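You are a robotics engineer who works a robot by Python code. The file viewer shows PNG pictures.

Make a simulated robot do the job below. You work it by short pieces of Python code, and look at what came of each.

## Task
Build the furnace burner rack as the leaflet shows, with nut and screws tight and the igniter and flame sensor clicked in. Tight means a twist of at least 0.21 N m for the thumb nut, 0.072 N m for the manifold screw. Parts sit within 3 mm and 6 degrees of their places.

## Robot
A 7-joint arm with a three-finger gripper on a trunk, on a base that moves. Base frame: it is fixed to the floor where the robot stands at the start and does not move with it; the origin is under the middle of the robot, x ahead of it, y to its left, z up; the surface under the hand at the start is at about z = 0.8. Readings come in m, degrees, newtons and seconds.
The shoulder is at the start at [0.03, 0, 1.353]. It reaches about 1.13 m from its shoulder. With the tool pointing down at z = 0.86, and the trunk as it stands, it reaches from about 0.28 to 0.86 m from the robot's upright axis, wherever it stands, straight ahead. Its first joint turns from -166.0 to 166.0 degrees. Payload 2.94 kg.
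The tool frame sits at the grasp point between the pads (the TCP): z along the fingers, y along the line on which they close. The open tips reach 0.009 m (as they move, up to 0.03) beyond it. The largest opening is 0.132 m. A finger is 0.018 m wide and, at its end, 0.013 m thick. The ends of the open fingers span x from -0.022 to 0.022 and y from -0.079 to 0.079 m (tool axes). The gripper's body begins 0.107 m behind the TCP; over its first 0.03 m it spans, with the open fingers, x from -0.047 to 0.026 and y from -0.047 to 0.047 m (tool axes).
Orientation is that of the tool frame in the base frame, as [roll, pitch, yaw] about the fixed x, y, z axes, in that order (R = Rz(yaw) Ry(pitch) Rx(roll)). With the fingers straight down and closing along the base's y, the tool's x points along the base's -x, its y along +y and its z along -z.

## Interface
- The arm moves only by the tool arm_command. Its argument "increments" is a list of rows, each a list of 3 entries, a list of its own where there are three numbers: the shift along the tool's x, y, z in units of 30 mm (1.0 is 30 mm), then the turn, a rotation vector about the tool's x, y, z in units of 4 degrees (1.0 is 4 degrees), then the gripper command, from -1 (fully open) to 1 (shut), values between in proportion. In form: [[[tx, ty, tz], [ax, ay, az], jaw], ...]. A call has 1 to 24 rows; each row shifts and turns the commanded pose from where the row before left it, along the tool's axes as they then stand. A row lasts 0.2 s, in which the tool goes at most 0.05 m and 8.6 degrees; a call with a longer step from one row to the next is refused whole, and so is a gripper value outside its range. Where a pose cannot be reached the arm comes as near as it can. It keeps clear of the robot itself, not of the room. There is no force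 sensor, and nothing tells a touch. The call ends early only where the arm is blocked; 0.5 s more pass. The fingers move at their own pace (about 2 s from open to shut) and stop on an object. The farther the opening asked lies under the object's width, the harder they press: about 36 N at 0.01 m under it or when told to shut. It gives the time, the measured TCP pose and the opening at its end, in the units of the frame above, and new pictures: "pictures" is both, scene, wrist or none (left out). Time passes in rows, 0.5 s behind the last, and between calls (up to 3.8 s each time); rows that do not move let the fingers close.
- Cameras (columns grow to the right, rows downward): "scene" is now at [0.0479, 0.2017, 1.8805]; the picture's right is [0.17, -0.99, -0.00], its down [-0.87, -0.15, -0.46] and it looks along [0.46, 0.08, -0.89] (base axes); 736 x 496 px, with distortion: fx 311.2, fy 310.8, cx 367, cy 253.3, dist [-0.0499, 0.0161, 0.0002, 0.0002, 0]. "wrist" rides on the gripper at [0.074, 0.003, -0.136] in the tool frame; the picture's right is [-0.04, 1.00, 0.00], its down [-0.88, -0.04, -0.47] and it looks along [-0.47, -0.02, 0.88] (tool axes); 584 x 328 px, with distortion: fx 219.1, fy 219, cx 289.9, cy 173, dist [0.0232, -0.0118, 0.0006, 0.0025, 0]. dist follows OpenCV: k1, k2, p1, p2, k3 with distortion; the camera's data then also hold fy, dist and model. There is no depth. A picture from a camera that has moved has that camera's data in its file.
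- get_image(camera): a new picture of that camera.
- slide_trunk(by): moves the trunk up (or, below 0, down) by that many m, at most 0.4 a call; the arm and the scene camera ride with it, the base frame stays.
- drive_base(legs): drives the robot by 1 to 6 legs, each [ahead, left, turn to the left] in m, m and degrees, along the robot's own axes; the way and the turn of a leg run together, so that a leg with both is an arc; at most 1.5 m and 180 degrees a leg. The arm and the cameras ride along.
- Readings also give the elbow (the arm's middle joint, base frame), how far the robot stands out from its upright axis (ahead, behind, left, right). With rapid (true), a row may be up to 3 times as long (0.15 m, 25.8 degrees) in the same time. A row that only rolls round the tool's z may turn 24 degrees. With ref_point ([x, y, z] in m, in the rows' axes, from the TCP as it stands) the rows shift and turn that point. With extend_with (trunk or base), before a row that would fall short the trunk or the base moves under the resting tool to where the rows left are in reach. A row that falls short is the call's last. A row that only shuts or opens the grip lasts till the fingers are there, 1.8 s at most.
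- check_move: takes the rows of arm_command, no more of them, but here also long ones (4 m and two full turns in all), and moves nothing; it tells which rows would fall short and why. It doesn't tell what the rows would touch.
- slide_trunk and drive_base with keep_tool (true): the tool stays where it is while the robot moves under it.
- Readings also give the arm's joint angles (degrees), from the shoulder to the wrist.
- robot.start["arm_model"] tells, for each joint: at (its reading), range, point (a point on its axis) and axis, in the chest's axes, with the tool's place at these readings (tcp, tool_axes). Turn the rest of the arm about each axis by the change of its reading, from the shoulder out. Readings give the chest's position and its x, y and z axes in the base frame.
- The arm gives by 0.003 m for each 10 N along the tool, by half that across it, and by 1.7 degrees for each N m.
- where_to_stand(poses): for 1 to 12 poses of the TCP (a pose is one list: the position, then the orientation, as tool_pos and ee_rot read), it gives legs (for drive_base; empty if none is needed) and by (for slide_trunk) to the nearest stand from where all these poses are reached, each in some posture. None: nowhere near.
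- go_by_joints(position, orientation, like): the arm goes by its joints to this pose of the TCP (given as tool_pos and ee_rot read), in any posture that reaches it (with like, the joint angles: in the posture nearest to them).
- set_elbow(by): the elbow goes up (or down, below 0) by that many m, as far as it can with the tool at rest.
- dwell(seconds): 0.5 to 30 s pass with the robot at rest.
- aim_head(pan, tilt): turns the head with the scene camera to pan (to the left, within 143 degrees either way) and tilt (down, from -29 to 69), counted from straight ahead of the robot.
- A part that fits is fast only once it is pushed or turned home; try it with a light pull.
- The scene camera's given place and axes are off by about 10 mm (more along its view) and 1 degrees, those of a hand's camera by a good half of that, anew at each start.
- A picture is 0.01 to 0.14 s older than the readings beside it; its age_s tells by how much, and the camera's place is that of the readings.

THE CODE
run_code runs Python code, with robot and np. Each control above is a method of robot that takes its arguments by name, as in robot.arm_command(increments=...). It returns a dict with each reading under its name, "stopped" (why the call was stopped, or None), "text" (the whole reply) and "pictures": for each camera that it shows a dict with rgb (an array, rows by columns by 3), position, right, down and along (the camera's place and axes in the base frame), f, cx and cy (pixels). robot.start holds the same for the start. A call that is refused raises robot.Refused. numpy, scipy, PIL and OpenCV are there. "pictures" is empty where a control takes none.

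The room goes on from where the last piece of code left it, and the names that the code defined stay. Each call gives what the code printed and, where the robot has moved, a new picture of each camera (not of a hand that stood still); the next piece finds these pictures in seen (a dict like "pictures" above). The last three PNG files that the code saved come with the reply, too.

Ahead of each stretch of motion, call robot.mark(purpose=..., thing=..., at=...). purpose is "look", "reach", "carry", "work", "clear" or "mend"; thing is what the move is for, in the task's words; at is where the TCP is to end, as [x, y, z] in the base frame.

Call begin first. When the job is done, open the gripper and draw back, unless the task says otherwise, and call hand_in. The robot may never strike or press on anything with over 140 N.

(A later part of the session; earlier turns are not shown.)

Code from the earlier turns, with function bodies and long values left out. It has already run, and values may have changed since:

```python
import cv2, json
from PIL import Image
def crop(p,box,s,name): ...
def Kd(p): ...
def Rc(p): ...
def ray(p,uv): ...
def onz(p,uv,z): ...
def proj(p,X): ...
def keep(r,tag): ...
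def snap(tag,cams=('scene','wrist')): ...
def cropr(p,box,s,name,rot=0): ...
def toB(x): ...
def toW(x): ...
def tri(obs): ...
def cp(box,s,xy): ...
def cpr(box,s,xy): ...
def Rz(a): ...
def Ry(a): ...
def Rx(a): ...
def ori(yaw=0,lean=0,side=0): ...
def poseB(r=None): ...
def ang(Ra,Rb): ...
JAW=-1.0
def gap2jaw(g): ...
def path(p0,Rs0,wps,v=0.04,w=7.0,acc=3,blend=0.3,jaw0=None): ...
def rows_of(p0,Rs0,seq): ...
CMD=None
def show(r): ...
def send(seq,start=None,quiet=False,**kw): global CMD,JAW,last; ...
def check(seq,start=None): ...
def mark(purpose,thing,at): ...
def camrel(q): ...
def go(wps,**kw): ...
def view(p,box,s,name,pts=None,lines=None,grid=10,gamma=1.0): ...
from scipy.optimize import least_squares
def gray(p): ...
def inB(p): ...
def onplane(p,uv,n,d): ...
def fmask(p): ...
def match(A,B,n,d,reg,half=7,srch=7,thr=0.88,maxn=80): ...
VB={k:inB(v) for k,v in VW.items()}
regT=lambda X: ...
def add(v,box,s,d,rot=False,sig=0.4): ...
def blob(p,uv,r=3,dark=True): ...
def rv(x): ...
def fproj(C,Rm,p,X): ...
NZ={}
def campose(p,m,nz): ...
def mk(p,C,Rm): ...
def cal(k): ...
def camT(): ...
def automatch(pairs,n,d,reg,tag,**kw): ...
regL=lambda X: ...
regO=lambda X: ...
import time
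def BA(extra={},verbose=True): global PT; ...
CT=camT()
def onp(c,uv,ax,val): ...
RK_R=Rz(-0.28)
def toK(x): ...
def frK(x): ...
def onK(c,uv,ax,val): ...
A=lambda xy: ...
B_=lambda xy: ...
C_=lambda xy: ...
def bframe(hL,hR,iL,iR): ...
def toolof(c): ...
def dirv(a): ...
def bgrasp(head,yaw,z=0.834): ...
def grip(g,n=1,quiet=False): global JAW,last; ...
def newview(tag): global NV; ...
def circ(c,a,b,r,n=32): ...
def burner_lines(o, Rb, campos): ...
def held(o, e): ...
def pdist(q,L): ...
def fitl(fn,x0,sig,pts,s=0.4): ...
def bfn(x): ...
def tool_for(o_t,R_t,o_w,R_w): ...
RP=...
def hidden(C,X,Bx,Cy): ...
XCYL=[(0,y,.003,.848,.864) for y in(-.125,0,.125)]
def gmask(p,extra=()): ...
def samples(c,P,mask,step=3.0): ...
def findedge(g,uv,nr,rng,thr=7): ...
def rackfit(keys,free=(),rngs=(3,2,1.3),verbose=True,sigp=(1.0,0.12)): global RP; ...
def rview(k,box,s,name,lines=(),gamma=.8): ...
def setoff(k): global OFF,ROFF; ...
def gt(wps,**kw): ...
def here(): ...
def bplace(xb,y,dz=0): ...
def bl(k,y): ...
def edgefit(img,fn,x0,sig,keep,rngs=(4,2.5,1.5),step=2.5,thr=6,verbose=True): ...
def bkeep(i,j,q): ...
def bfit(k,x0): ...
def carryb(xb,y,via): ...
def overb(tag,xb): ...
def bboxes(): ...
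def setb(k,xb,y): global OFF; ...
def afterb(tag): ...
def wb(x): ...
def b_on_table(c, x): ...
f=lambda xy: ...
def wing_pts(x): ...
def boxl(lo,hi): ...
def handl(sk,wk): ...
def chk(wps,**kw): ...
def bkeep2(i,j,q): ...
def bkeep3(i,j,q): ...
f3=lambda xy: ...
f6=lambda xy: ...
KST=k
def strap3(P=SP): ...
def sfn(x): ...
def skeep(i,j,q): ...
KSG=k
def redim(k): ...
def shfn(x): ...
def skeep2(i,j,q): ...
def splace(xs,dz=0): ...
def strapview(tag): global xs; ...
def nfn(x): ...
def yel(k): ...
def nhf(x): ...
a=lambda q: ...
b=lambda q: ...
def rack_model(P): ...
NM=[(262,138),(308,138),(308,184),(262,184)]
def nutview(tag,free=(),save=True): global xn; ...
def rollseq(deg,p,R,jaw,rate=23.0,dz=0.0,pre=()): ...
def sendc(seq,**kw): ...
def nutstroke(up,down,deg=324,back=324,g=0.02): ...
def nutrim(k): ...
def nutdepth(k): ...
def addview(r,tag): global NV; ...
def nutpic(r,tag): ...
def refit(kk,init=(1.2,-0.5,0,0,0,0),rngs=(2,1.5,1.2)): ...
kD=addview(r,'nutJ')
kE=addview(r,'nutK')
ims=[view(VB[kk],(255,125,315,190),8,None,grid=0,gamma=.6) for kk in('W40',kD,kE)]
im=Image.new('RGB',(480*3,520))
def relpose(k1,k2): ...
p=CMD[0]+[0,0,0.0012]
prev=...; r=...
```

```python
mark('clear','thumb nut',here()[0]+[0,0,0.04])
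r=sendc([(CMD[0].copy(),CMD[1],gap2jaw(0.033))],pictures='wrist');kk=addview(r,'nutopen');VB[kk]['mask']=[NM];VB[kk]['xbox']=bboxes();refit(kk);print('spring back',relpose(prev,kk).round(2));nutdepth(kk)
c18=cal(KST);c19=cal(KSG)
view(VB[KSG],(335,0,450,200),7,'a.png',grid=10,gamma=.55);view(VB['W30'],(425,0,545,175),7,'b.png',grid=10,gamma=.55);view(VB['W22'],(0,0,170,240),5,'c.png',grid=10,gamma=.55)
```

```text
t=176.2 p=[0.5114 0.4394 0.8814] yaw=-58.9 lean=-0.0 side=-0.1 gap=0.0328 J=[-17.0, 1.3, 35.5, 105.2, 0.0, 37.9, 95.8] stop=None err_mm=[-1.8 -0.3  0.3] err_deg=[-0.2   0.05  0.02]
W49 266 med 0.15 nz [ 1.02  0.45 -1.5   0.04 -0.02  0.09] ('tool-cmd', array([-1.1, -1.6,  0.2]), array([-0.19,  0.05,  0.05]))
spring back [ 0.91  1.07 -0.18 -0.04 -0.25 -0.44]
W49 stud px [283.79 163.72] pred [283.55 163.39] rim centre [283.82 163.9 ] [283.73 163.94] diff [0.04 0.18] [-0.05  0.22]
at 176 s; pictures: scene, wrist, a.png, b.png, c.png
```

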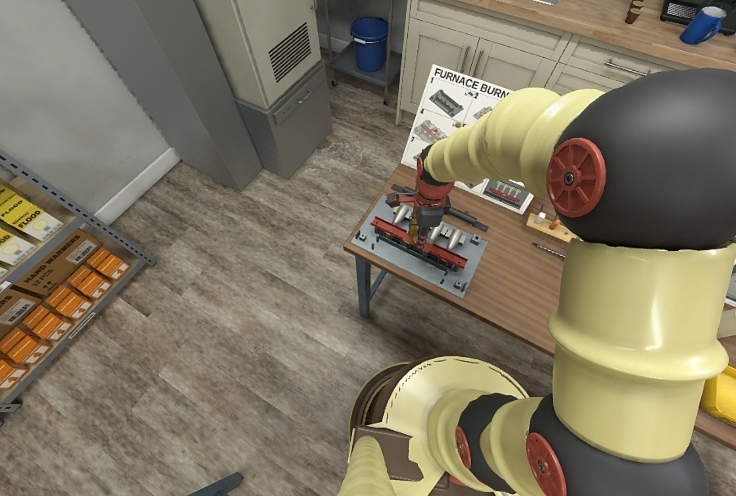

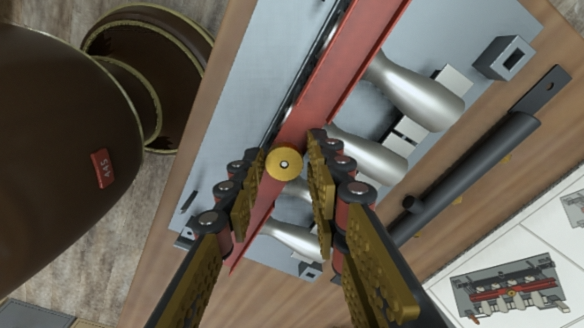

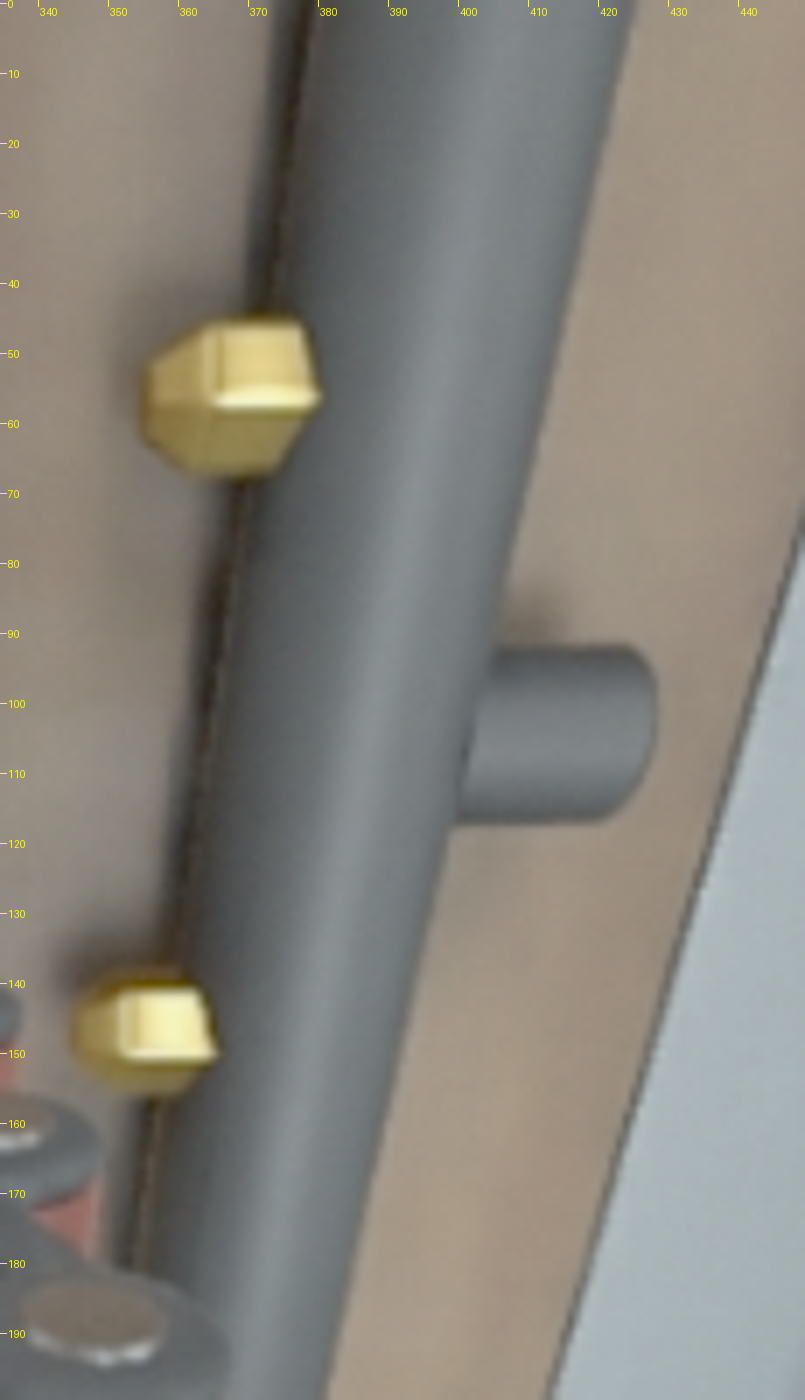

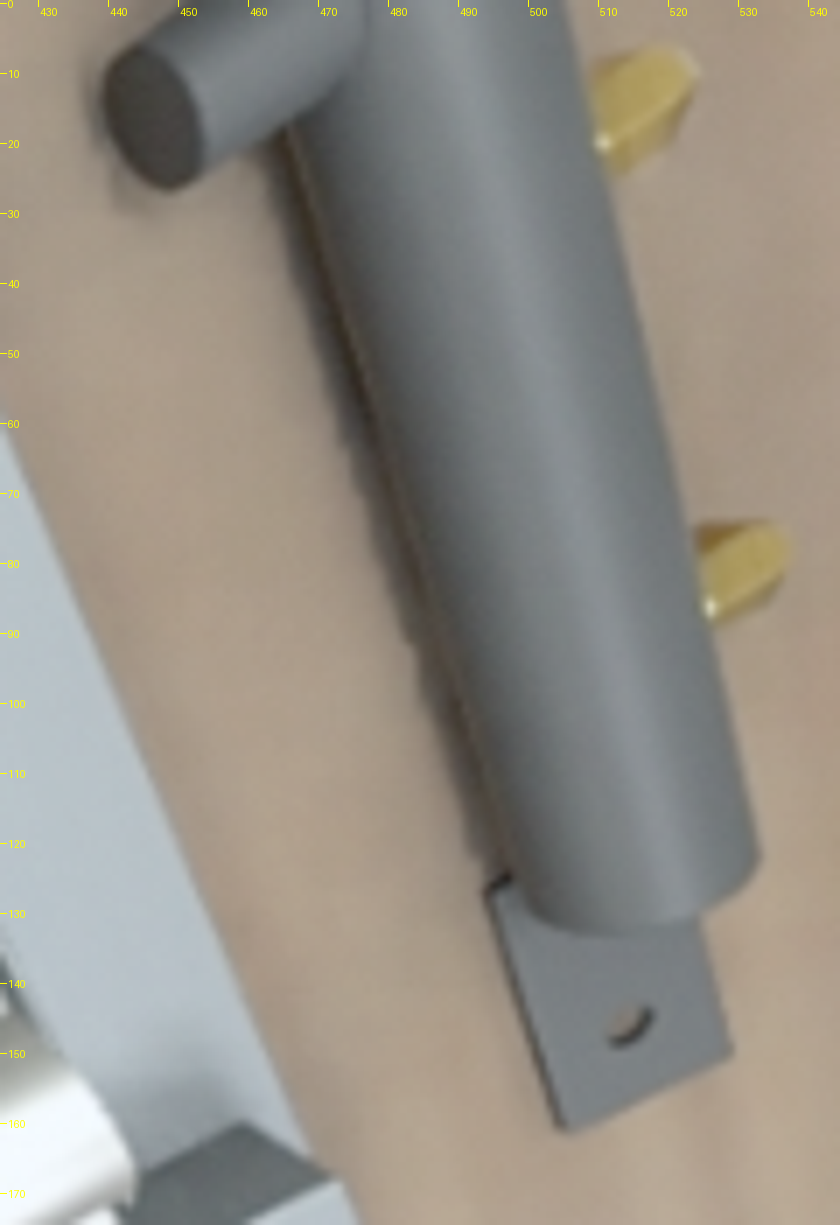

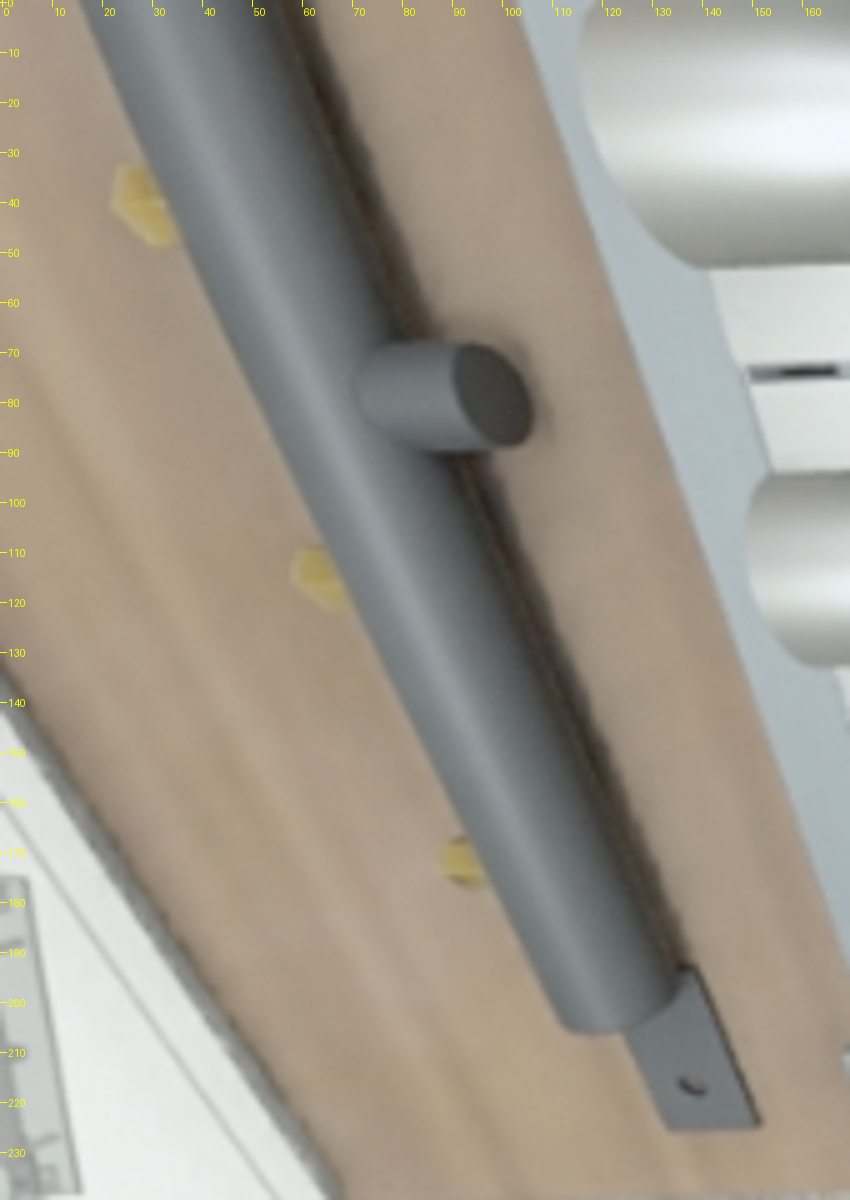

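```python
view(VB['W16'],(200,135,280,250),12,'a.png',grid=5,gamma=.6);view(VB['W16'],(290,120,370,235),12,'b.png',grid=5,gamma=.6)
f=lambda q:cp((150,40),5,q)
for n,q in[('tip pad',(588,540)),('tip dark',(555,538)),('tip outer',(512,548)),('outer',(503,605)),('kn1 outer',(425,640)),('kn1 ctr',(472,630)),('kn2 outer',(360,755)),('kn2 ctr',(415,735)),('kn3 outer',(268,925)),('kn3 ctr',(350,890))]:
    print(n,[(onplane(CT,[f(q)],np.array([1.,0,0]),x)[0][0]*1000).round(1) for x in(.008,.009,.0105)])
c30=cal('W30');c22=cal('W22');b=lambda q:cp((425,0),7,q);cc=lambda q:cp((0,0),5,q);a=lambda q:cp((335,0),7,q)
print('R hole',onz(c30,b((631,1026)),.803),'corners',onz(c30,b((570,1133)),.803),onz(c30,b((735,1052)),.803),onz(c30,b((490,893)),.803))
print('L hole',onz(c22,cc((692,1084)),.803),'corners',onz(c22,cc((758,1128)),.803),onz(c22,cc((668,1132)),.803),onz(c22,cc((690,968)),.803))
print('stub end',tri([(c30,b((153,117))),(c22,cc((493,394)))]))
print('nozzle tip',onz(c19,a((143,402)),.811),onz(c19,a((72,1030)),.811),onz(c19,a((215,322)),.813),onz(c19,a((215,478)),.811))
```

```text
tip pad [array([  8. , -13.7,  28. ]), array([  9. , -13.4,  25.5]), array([ 10.5, -13. ,  21.7])]
tip dark [array([  8. , -18.9,  29.2]), array([  9. , -18.5,  26.7]), array([ 10.5, -17.9,  22.9])]
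tip outer [array([  8. , -24.9,  25.7]), array([  9. , -24.4,  23.2]), array([ 10.5, -23.6,  19.5])]
outer [array([  8. , -23. ,   5.8]), array([  9. , -22.5,   3.7]), array([ 10.5, -21.8,   0.5])]
kn1 outer [array([  8. , -31.2,  -3.8]), array([  9. , -30.6,  -5.8]), array([ 10.5, -29.7,  -8.8])]
kn1 ctr [array([  8. , -25.8,  -1.4]), array([  9. , -25.3,  -3.4]), array([ 10.5, -24.5,  -6.5])]
kn2 outer [array([  8. , -32.1, -30. ]), array([  9. , -31.5, -31.5]), array([ 10.5, -30.6, -33.9])]
kn2 ctr [array([  8. , -27.2, -26.3]), array([  9. , -26.7, -27.9]), array([ 10.5, -25.9, -30.4])]
kn3 outer [array([  8. , -32.7, -55.7]), array([  9. , -32. , -56.8]), array([ 10.5, -31.1, -58.5])]
kn3 ctr [array([  8. , -27. , -51.5]), array([  9. , -26.5, -52.7]), array([ 10.5, -25.7, -54.5])]
R hole [0.683  0.2895 0.803 ] corners [0.6721 0.2766 0.803 ] [0.6938 0.2762 0.803 ] [0.6723 0.322  0.803 ]
L hole [0.6879 0.5878 0.803 ] corners [0.6771 0.6016 0.803 ] [0.6988 0.6019 0.803 ] [0.6768 0.5559 0.803 ]
stub end (array([0.6609, 0.4394, 0.8123]), [array([-0.4,  0. ]), array([-0.4, -0.2])])
nozzle tip [0.7046 0.4111 0.811 ] [0.7057 0.4672 0.811 ] [0.6999 0.4056 0.813 ] [0.6978 0.4171 0.811 ]
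at 176 s; pictures: a.png, b.png
```

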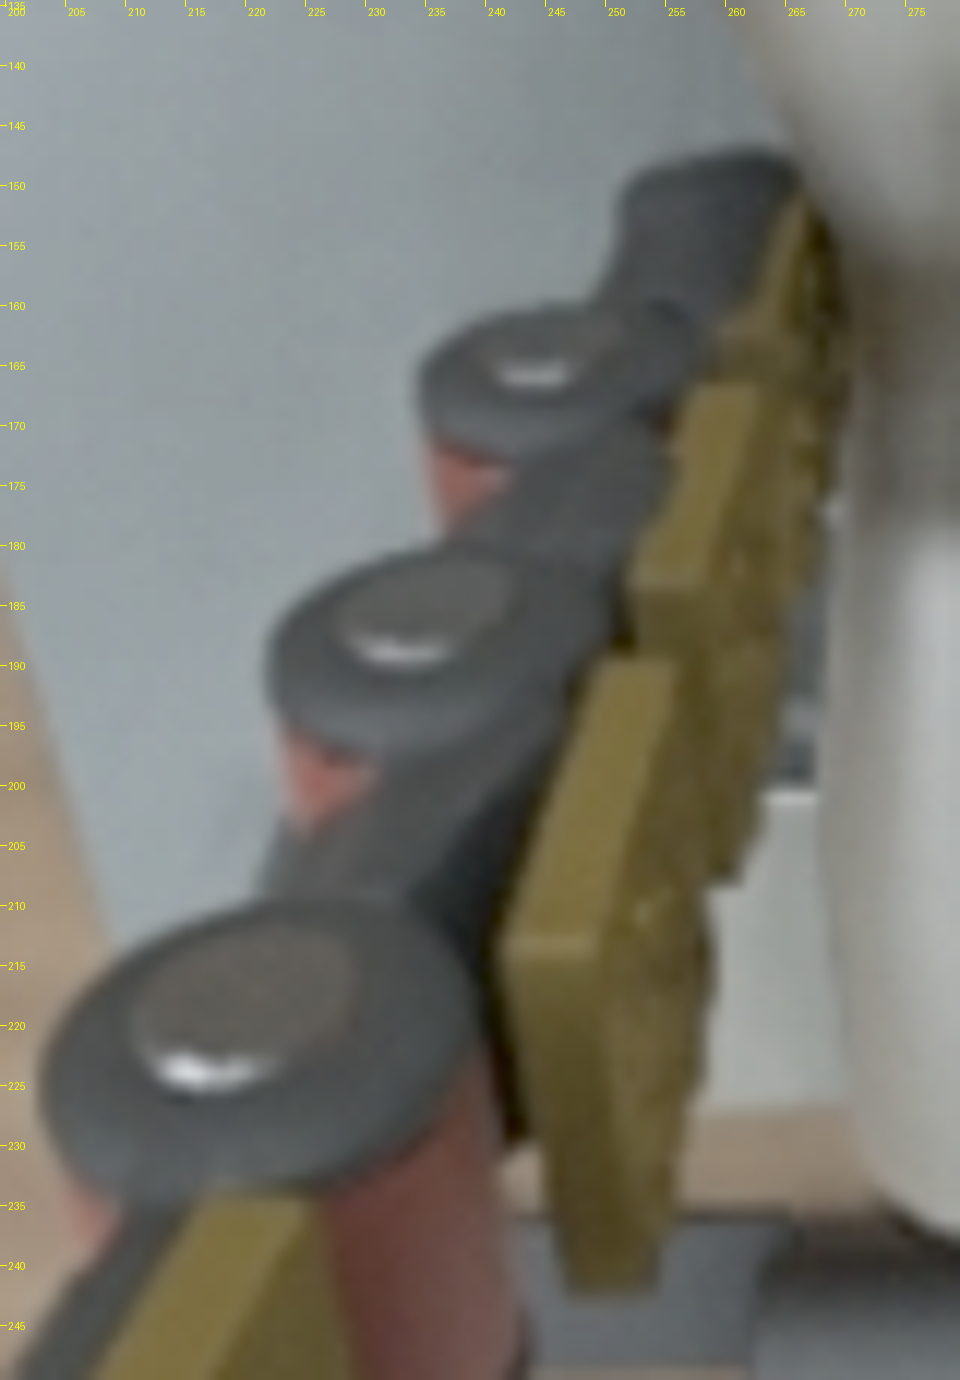

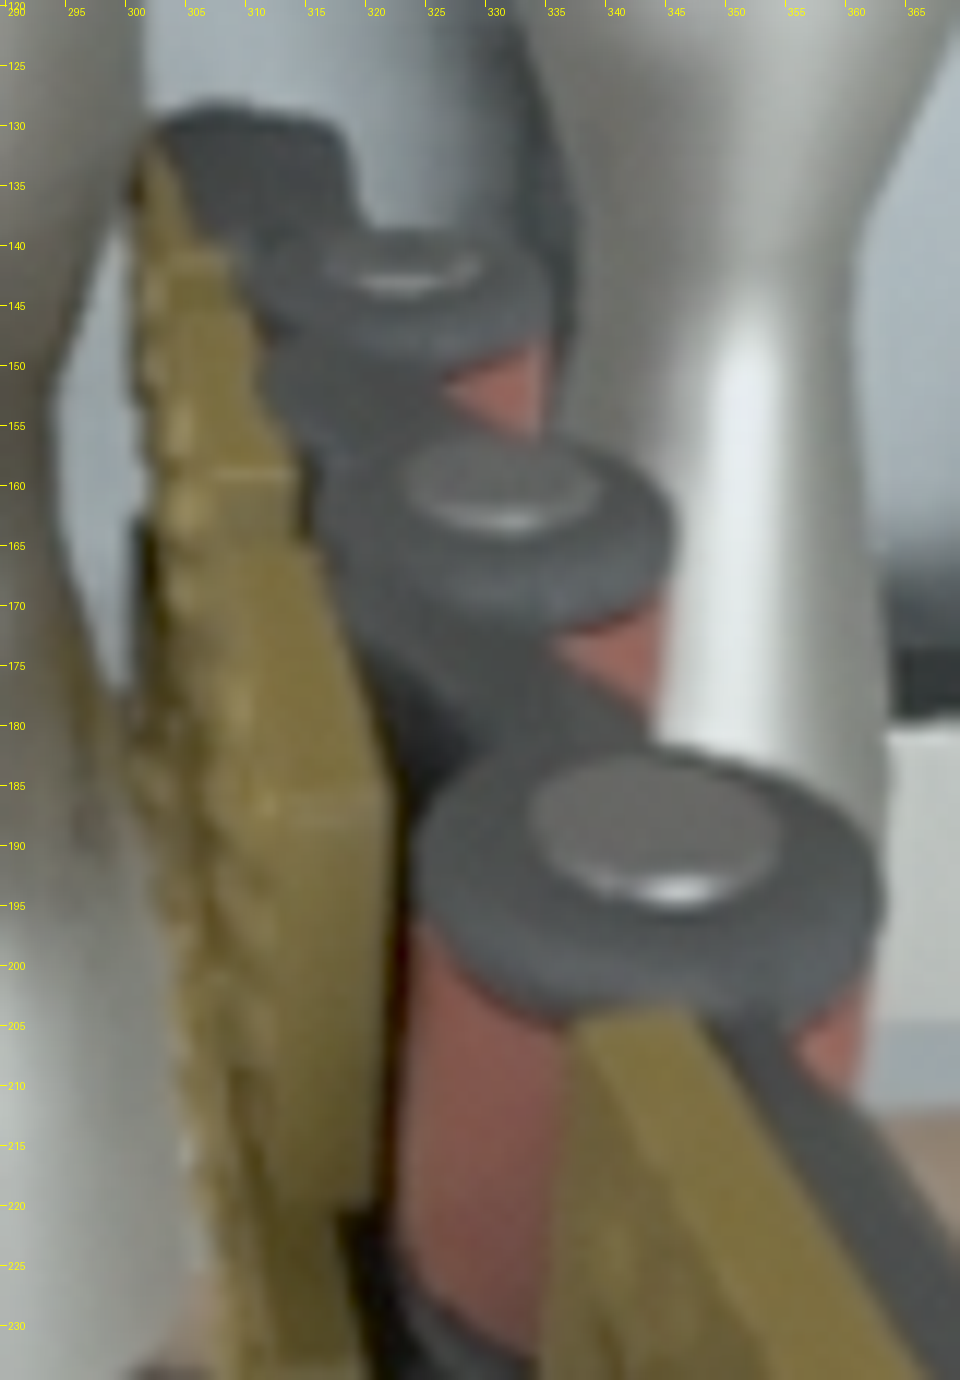

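```python
OFF=np.array([-.0017,-.001,.0008]);ROFF=np.eye(3)
XCYL.append((0,0,.0145,.85,.866))
MC=np.array([0.685,0.4387,0.811]);MY=89.05
def mgrasp(MC,MY): R=ori(MY,0,-5);return MC-0.047*dirv(MY)-R[:,2]*0.022,R
p,R=mgrasp(MC,MY);print(p,R[:,2]);p0,_=here()
wps=[dict(p=p0+[0,0,0.025],v=0.014),dict(p=p0+[0.02,-0.005,0.04],R=ori(-40),jaw=gap2jaw(0.036),w=8),dict(p=p+[-0.02,0.005,0.075],R=ori(MY-5,0,-5),w=8),dict(p=p-R[:,2]*0.032,R=R,v=0.02)]
mark('reach','manifold',p);r=gt(wps)
```

```text
[0.6823 0.3917 0.8329] [ 0.0871 -0.0014 -0.9962]
t=181.5 p=[0.6795 0.3906 0.8659] yaw=88.9 lean=-0.2 side=-4.8 gap=0.0358 J=[-4.3, 15.3, 31.4, 90.8, -3.6, 37.9, -62.0] stop=None err_mm=[-1.7 -2.1  1.9] err_deg=[-0.2   0.2  -0.15]
at 181 s; pictures: scene, wrist
```

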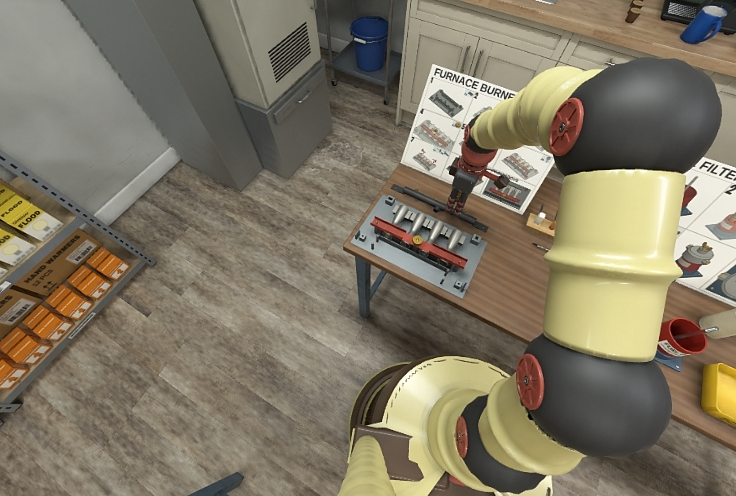

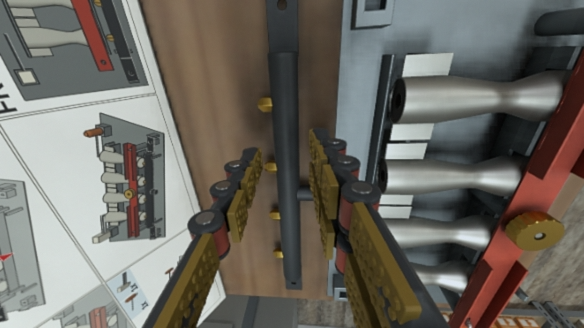

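```python
k=newview('manhover');VB[k]['xbox']=bboxes();refit(k,(0.5,-.5,0,0,0,0),(3,2,1.3));c=cal(k);KMH=k
MP=dict(r=.011,tl=.117,hl=.1625,hy=.1485,hw=.011,t=.003,hr=.0027)
def man3(o,Rm,campos,P=MP):
    g=type('o',(),P);ax=Rm[:,0];v=campos-o;v=v-ax*(v@ax);D=np.linalg.norm(v);v/=D;s=np.cross(ax,v);L=[];zt=-g.r+g.t
    for sg in(1,-1):
        q=o+g.r*(sg*s*np.sqrt(1-(g.r/D)**2)+v*g.r/D);L.append(np.array([q+ax*t for t in np.linspace(-g.tl,g.tl,9)]))
    for e in(-1,1):
        L.append(np.array([(e*(g.tl+.004),g.hw,zt),(e*g.hl,g.hw,zt),(e*g.hl,-g.hw,zt),(e*(g.tl+.004),-g.hw,zt)])@Rm.T+o)
        L.append(circ((e*g.hy,0,zt),[1,0,0],[0,1,0],g.hr,12)@Rm.T+o)
        t=np.linspace(-1.2,1.2,9);L.append(np.c_[np.full(9,e*g.tl),g.r*np.sin(t),g.r*np.cos(t)]@Rm.T+o)
    return L
def mfn(x): return [proj(c,l) for l in man3(np.array([x[0]/1000,x[1]/1000,.811]),Rz(x[2]),c['position'],dict(MP,r=x[3]/1000,tl=x[4]/1000,hy=x[5]/1000))]
def bluish(k): rg=VB[k]['rgb'].astype(np.float32);return (rg[...,0]-rg[...,2])*2
x=edgefit(bluish(k),mfn,np.array([685,438.7,89.05,11,117,148.5]),[2,2,.5,.3,3,.3],lambda i,j,q:1<q[1]<324 and i not in(4,7),rngs=(3,2,1.5));XM=x
view(c,(245,0,325,125),9,'a.png',lines=mfn(x),gamma=.55);view(c,(245,150,335,300),8,'b.png',lines=mfn(x),gamma=.55)
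print(toolof(c)[0],[onz(c,q,.811) for q in[(264,104),(272,168),(276,216)]])
```

```text
W50 cam-derived tool - cmd [-2.8 -2.   0.7] [-0.23  0.04 -0.12]
W50 289 med 0.44 nz [ 0.23 -1.88  0.74  0.11 -0.08 -0.07] ('tool-cmd', array([-2.3, -3.6,  1.6]), array([-0.12, -0.04, -0.19]))
edgefit [684.93 439.35  88.96  10.81 117.   148.55] sd [0.06 0.4  0.03 0.07 3.   0.28] n 233 med 0.18
[0.6789 0.3891 0.8656] [array([0.6999, 0.3543, 0.811 ]), array([0.6987, 0.4123, 0.811 ]), array([0.6997, 0.4693, 0.811 ])]
at 181 s; pictures: a.png, b.png
```

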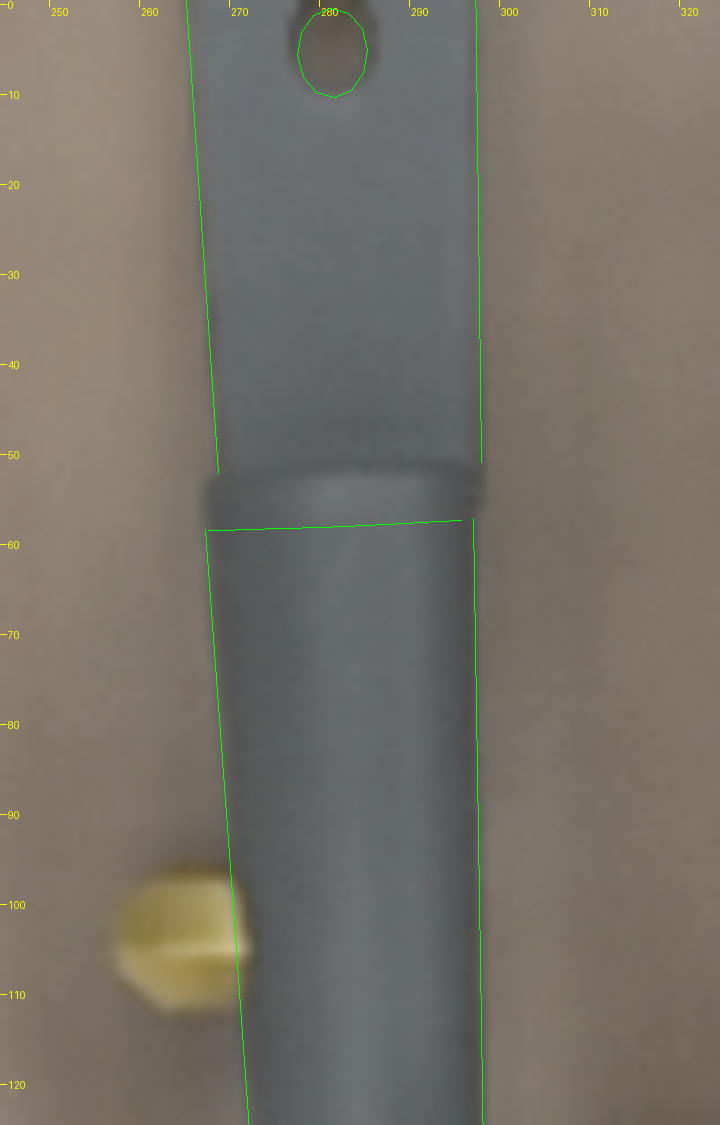

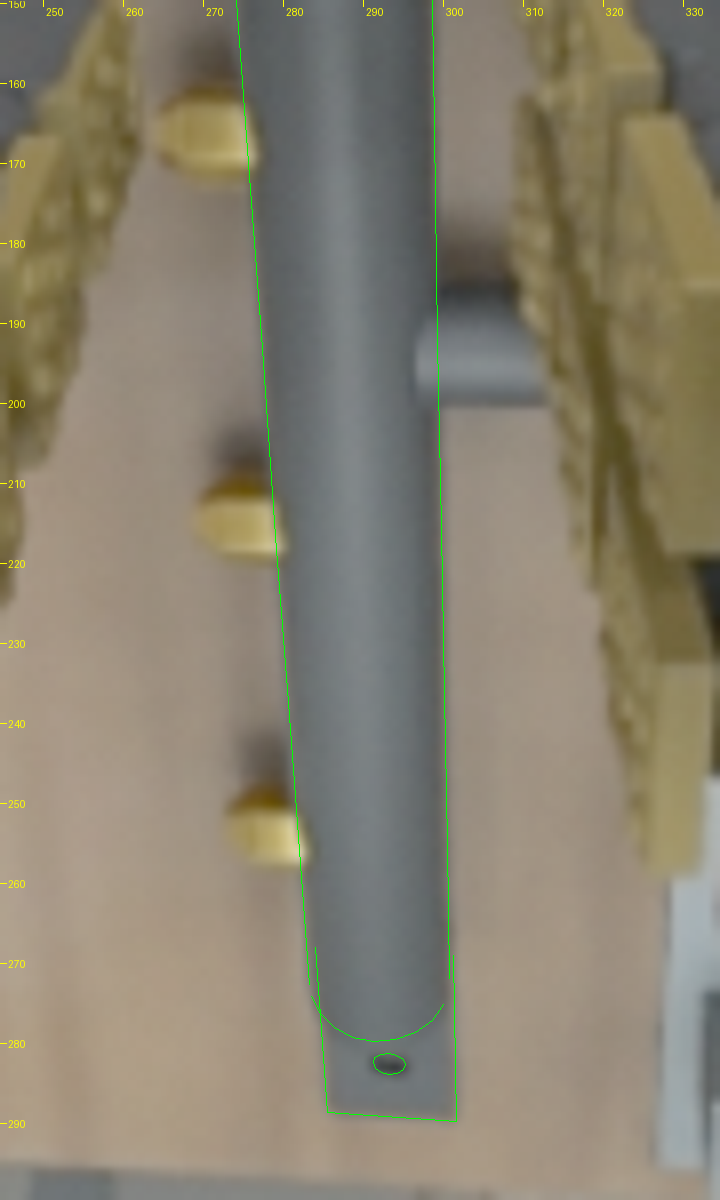

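```python
setoff(k);OFF[2]=0.0013;OFF[1]+=0.0005;ROFF=np.eye(3)
MP.update(r=.0109,tl=.1203)
p,R=mgrasp(np.array([XM[0]/1000,XM[1]/1000-0.0005,.811]),XM[2])
r=gt([dict(p=p-R[:,2]*0.018,R=R,v=0.012,jaw=gap2jaw(0.033)),dict(p=p,v=0.007)]);r=grip(0.008)
```

```text
t=182.9 p=[0.6813 0.393  0.8332] yaw=88.9 lean=-0.2 side=-4.8 gap=0.0328 J=[-4.4, 18.1, 32.6, 89.7, -4.0, 35.1, -61.5] stop=None err_mm=[-3.2 -2.   1.6] err_deg=[-0.2   0.2  -0.06]
t=184.1 p=[0.6817 0.3926 0.8331] yaw=88.9 lean=-0.4 side=-4.7 gap=0.0219 J=[-4.5, 18.2, 32.6, 89.6, -4.1, 35.2, -61.3] stop=None err_mm=[-2.8 -2.4  1.5] err_deg=[-0.39  0.31 -0.06]
at 184 s; pictures: scene, wrist
```

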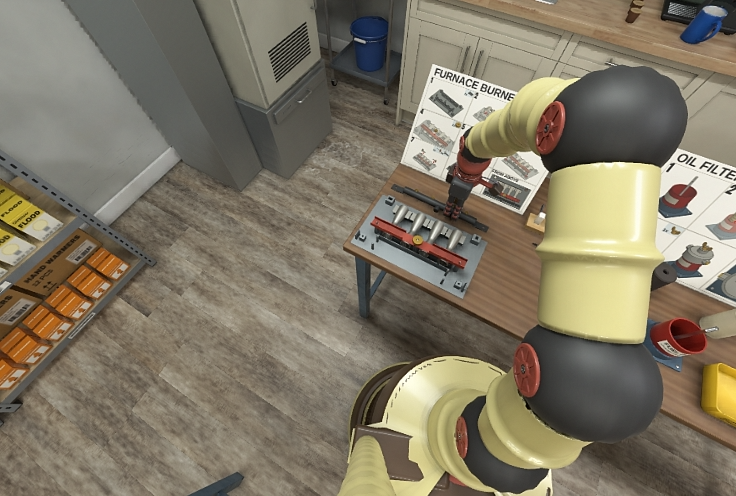

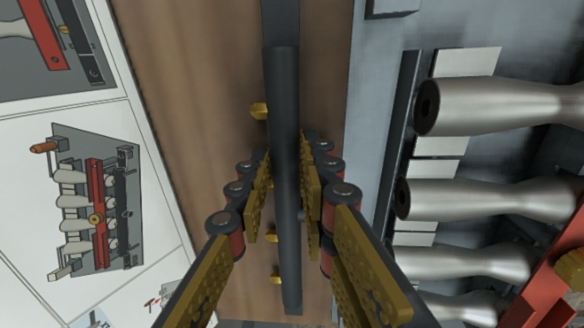

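```python
k=newview('mangrip');KMG=k
def mhfn(x):
    o,Rb=held(x[:3]/1000,x[3:6]);return [proj(CT,l) for l in man3(o,Rb,CT['position'])]
def mkeep(i,j,q):
    if not 1<q[1]<324: return False
    if i in(0,1): return q[1]<120 and not(85<q[1]<125 and q[0]<280) or q[1]>215
    return i!=7 or 288<q[0]<298
def mfit(k,x0,sig=(2,1,1,.5,.3,1)):
    return edgefit(VB[k],mhfn,np.array(x0,float),sig,mkeep,rngs=(3,2,1.5),thr=4)
xm=mfit(k,[-47.5,0,22,5,0,0]);XM0=xm
view(VB[k],(245,0,325,135),8,'a.png',lines=mhfn(xm),gamma=.55);view(VB[k],(245,150,335,320),7,'b.png',lines=mhfn(xm),gamma=.55)
o,Rb=held(xm[:3]/1000,xm[3:6]);print(here()[1]@Rb)
```

```text
W51 cam-derived tool - cmd [-4.  -2.3  0.9] [-0.55  0.33 -0.06]
edgefit [-47.62  -0.6   20.25   4.91  -0.23  -0.03] sd [0.26 0.07 0.51 0.45 0.18 0.04] n 168 med 0.14
[[ 0.0183 -0.9998 -0.0016]
 [ 0.9998  0.0183 -0.0039]
 [ 0.004  -0.0015  1.    ]]
at 184 s; pictures: a.png, b.png
```

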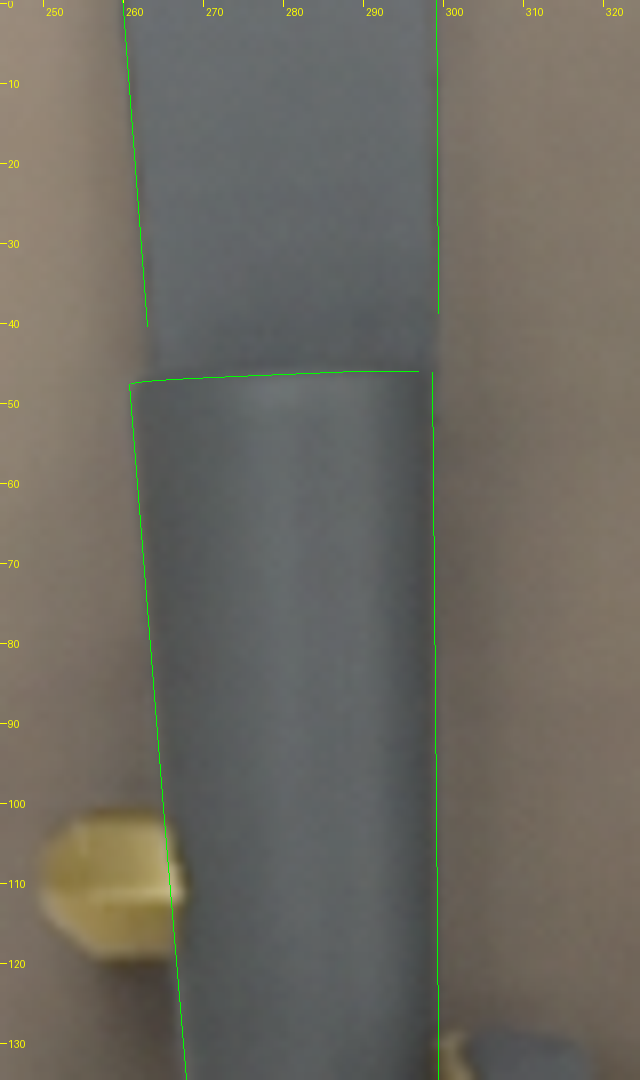

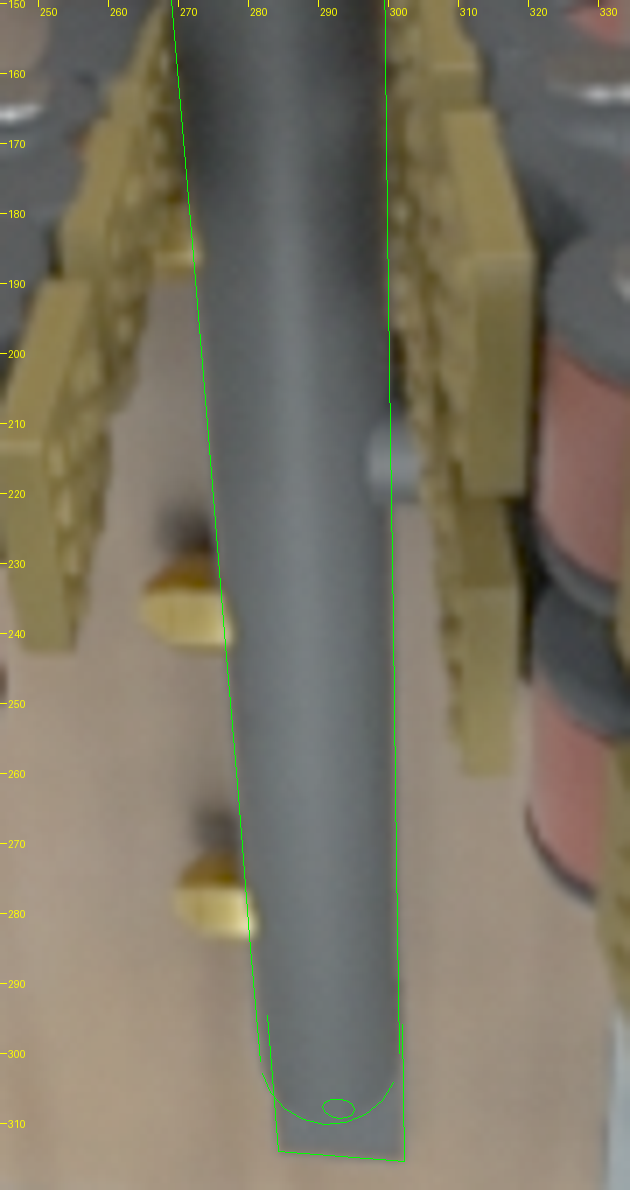

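```python
OFF=np.array([-.002,-.0018,.0008]);ROFF=np.eye(3)
def mplace(xm,dz=0,roll=-5,dx=0): return tool_for(*held(xm[:3]/1000,xm[3:6]),frK([RP['bx']+dx,0,0.8328+dz]),RK_R@Rz(90)@Rx(roll))
print(mplace(xm))
p0,R=here();mark('carry','manifold',mplace(xm)[0])
r=gt([dict(p=p0+[0,0,0.02],v=0.01),dict(p=p0+[-0.005,0,0.082],v=0.02)],pictures='wrist');k=addview(r,'manlift');xm=mfit(k,xm,(2,1,1,.5,1,1))
```

```text
(array([0.4647, 0.3899, 0.8528]), array([[-0.0051, -0.9851,  0.1721],
       [-1.    ,  0.0043, -0.0048],
       [ 0.004 , -0.1722, -0.9851]]))
t=186.0 p=[0.6785 0.3931 0.9125] yaw=89.1 lean=-0.4 side=-4.9 gap=0.0219 J=[-4.7, 12.4, 29.1, 91.0, -3.5, 42.9, -61.9] stop=None err_mm=[-1.  -2.  -1.1] err_deg=[-0.4   0.11  0.14]
edgefit [-47.39  -0.64  20.51   4.78  -0.36  -0.01] sd [0.24 0.05 0.39 0.39 0.16 0.03] n 168 med 0.14
at 186 s; pictures: scene, wrist
```

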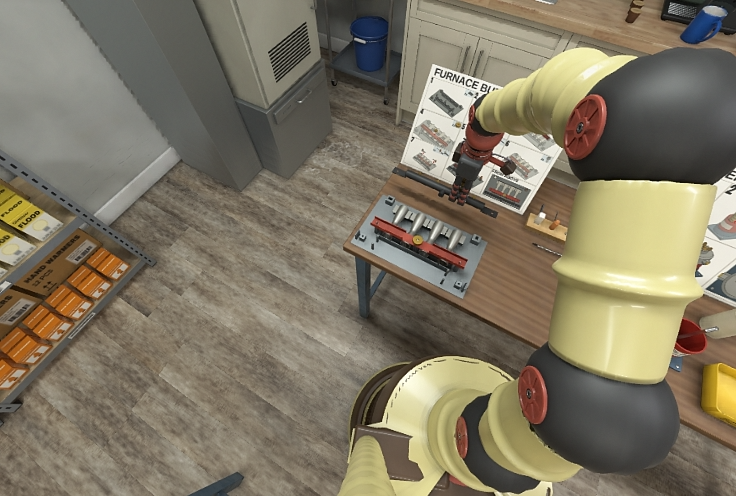

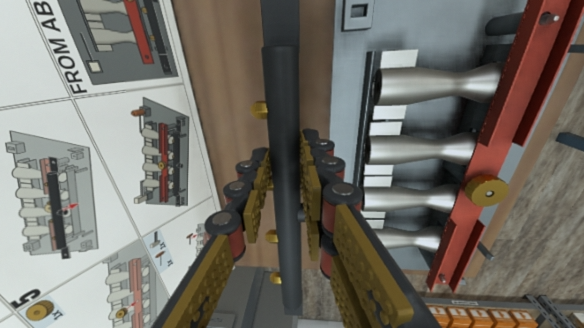

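```python
p,R=mplace(xm,0.021);OFF=np.array([-.0016,-.0015,.0002])
r=gt([dict(p=[p[0]+0.015,p[1],0.916],R=R,v=0.03),dict(p=p+[-0.003,0,0.032],v=0.015),dict(p=p+[-0.001,0,0.012],v=0.012),dict(p=p,v=0.008)])
```

```text
t=189.2 p=[0.4639 0.3901 0.8741] yaw=89.6 lean=-0.8 side=-9.6 gap=0.0219 J=[-20.1, -10.5, 39.9, 118.4, -15.7, 26.0, -35.9] stop=None err_mm=[-2.4 -1.6  0.1] err_deg=[-0.44  0.18 -0.07]
at 189 s; pictures: scene, wrist
```

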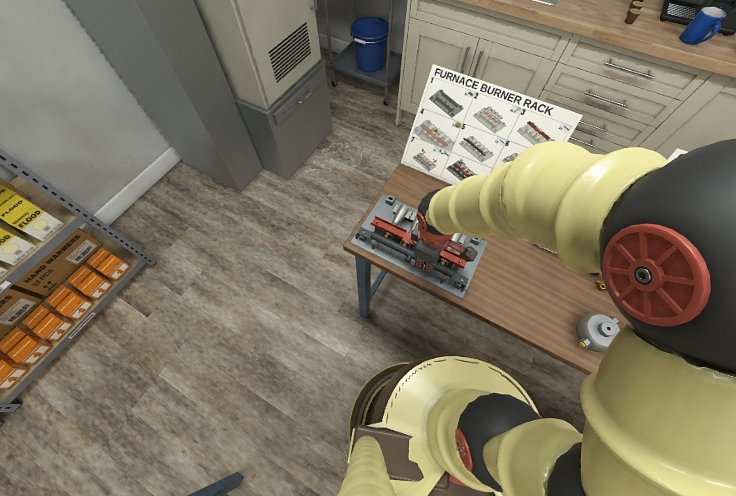

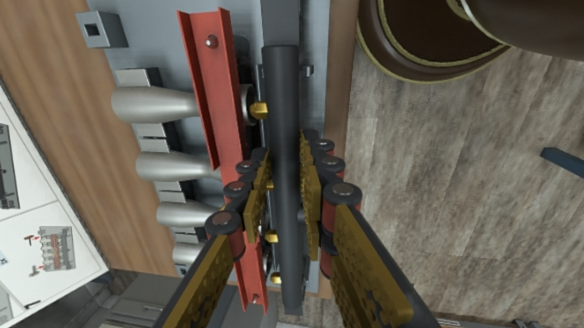

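```python
MM=[(256,0),(303,0),(305,320),(280,320),(262,290),(245,100)]
def manview(tag,roll=True):
    global xm
    k=newview(tag);VB[k]['mask']=[MM];VB[k]['xbox']=bboxes();refit(k,(0.5,-.5,0,0,0,0),(3,2,1.3));xm=mfit(k,xm)
    c=cal(k);p,R=toolof(c);o,Rb=held(xm[:3]/1000,xm[3:6])
    for x in(-.148,0,.148):print('axis at',x,(toK(p+R@(o+Rb[:,0]*x))*1000-[RP['bx']*1000,0,832.8]).round(1))
    rview(k,(130,0,400,165),5.5,'a.png',mhfn(xm),gamma=.6);rview(k,(200,165,380,328),6,'b.png',mhfn(xm),gamma=.6);return k
k=manview('manover')
```

```text
W53 cam-derived tool - cmd [-2.9 -1.7  0.5] [-0.45  0.09 -0.12]
W53 187 med 0.23 nz [ 1.18 -1.89 -0.22  0.09  0.1   0.04] ('tool-cmd', array([-2. , -3.4,  0.4]), array([-0.36,  0.19, -0.08]))
edgefit [-46.75  -0.7   21.     4.63  -0.65   0.03] sd [0.12 0.08 0.4  0.4  0.14 0.04] n 149 med 0.2
axis at -0.148 [  -0.3 -150.7   20.6]
axis at 0 [-0.3 -2.7 20.4]
axis at 0.148 [ -0.3 145.3  20.1]
at 189 s; pictures: a.png, b.png
```

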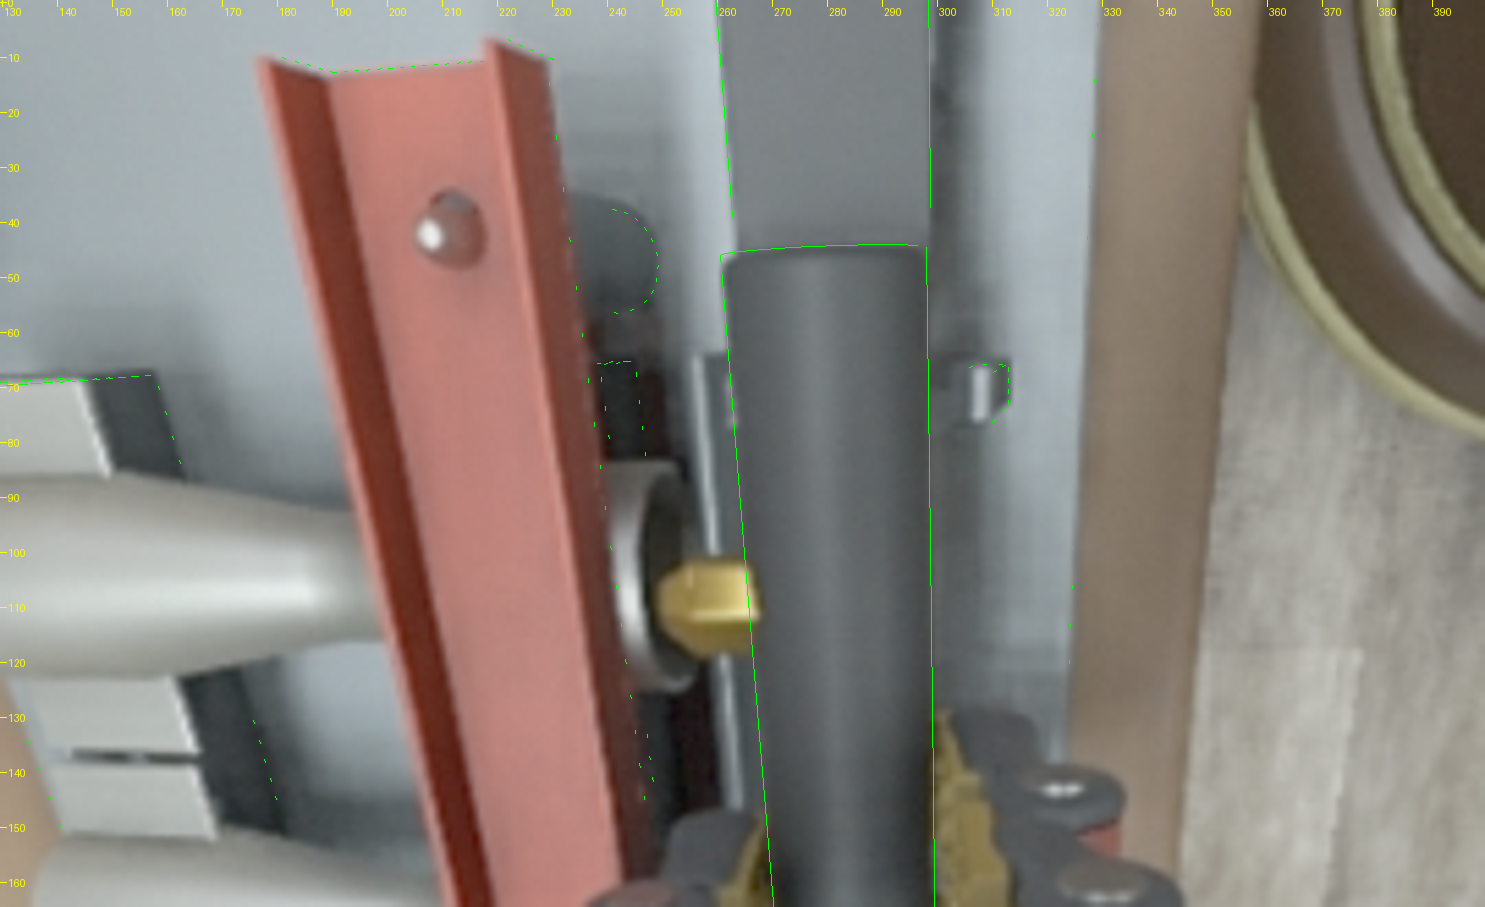

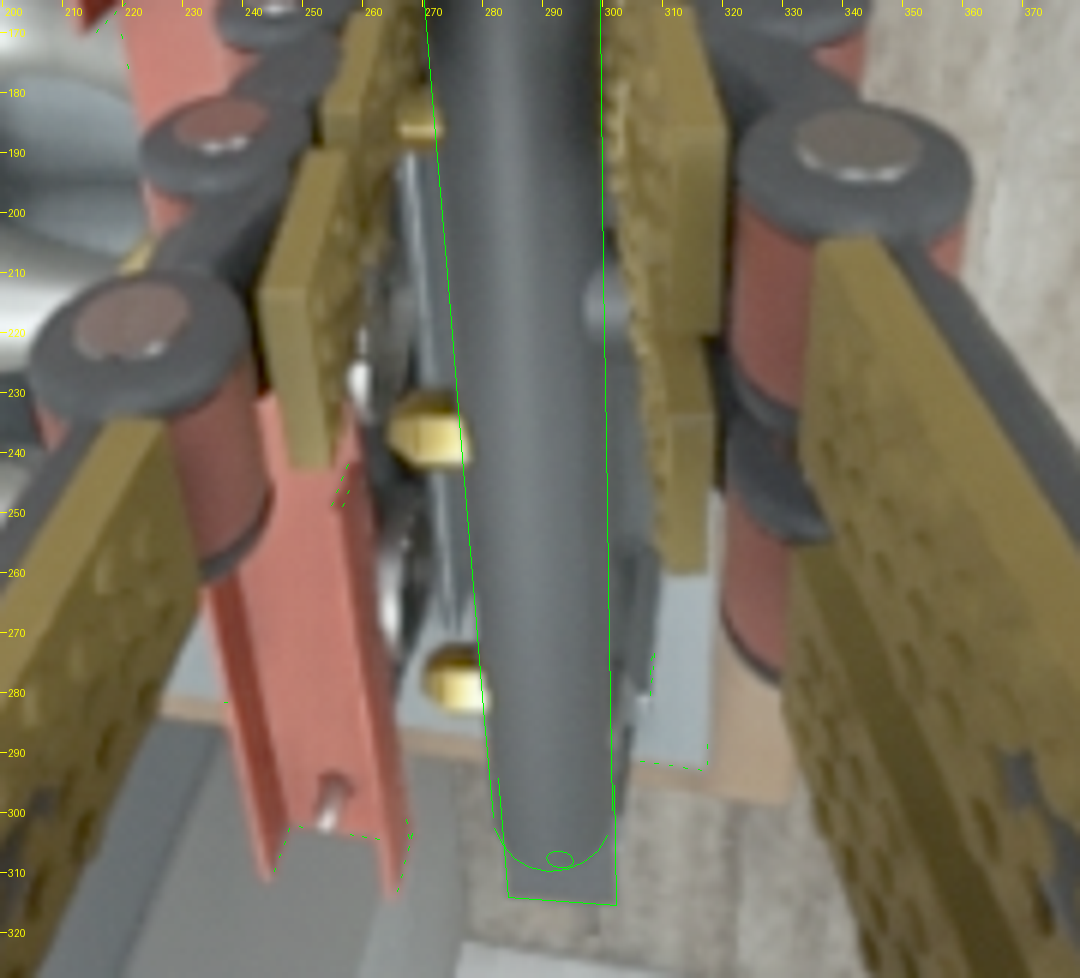

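```python
t0=time.time()
keys=['W3','W6','W10','W13','W16','W25','W30','W35','W38','W42','W53']
old=['W3','W6','W10','W13','W16']
new=['W25','W30','W35','W38','W42','W49']
RP['sty']=-0.0004
rackfit(new,free=['stx','sty','stz','shw','shl','gy0','gy1','gi','go','ey'],rngs=(2,1.3),sigp=(1.5,.15));print(time.time()-t0)
refit('W53',(1,-1,0,0,0,0),(2,1.5,1.2));k='W53'
xm=edgefit(VB[k],mhfn,np.array([-47.5,-.6,20.6,4.8,-.4,0]),(.4,1,.5,.5,.3,1),mkeep,rngs=(2,1.5),thr=4)
c=cal(k);p,R=toolof(c);o,Rb=held(xm[:3]/1000,xm[3:6])
for x in(-.148,0,.148):print('axis at',x,(toK(p+R@(o+Rb[:,0]*x))*1000-[RP['bx']*1000,0,832.8]).round(1))
pin=lambda y:proj(c,frK(circ((0,y,.8573),[1,0,0],[0,1,0],.0015)))
rview(k,(60,0,340,130),5.5,'a.png',mhfn(xm)+[pin(-.125)],gamma=.6);rview(k,(200,225,380,328),6,'b.png',mhfn(xm)+[pin(.125)],gamma=.6)
```

```text
W25 348 med 0.15 nz [ 0.99 -1.48  0.58 -0.1  -0.05  0.09] ('tool-cmd', array([-2.5, -2.2,  0.3]), array([-0.32, -0.08, -0.16]))
W30 251 med 0.13 nz [ 1.76 -0.45 -0.91  0.   -0.09  0.06] ('tool-cmd', array([-1.8, -2.4,  2.4]), array([-0.08, -0.06,  0.31]))
W35 540 med 0.11 nz [ 0.75 -0.49  0.2   0.06 -0.01 -0.  ] ('tool-cmd', array([-2.4, -2. ,  1.9]), array([-0.32,  0.21,  0.19]))
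W38 586 med 0.14 nz [ 1.19 -0.15 -0.19  0.05  0.08  0.  ] ('tool-cmd', array([-2.2, -2.2,  1.3]), array([-0.45,  0.39,  0.53]))
W42 303 med 0.16 nz [ 1.16 -0.51  0.44  0.03 -0.02  0.01] ('tool-cmd', array([-1.8, -2.4,  1.8]), array([-0.35,  0.54,  0.05]))
W49 271 med 0.17 nz [ 0.82  0.5  -1.59  0.03 -0.08  0.08] ('tool-cmd', array([-1.2, -1.6,  0.1]), array([-0.2 , -0.  ,  0.05]))
{'stx': np.float64(0.0003), 'sty': np.float64(-0.0011), 'stz': np.float64(0.8474), 'shw': np.float64(0.0132), 'shl': np.float64(0.1404), 'gy0': np.float64(0.1042), 'gy1': np.float64(0.11), 'gi': np.float64(0.0115), 'go': np.float64(0.0163), 'ey': np.float64(0.1628)}
2.027951955795288
W53 187 med 0.25 nz [ 0.92 -1.49 -0.37  0.04  0.03  0.  ] ('tool-cmd', array([-2.1, -3.1,  0.2]), array([-0.41,  0.13, -0.12]))
edgefit [-47.45  -0.71  20.98   4.65  -0.53   0.02] sd [0.18 0.08 0.33 0.4  0.13 0.04] n 151 med 0.23
axis at -0.148 [  -0.4 -149.7   20.8]
axis at 0 [-0.3 -1.7 20.2]
axis at 0.148 [ -0.1 146.3  19.5]
at 189 s; pictures: a.png, b.png
```

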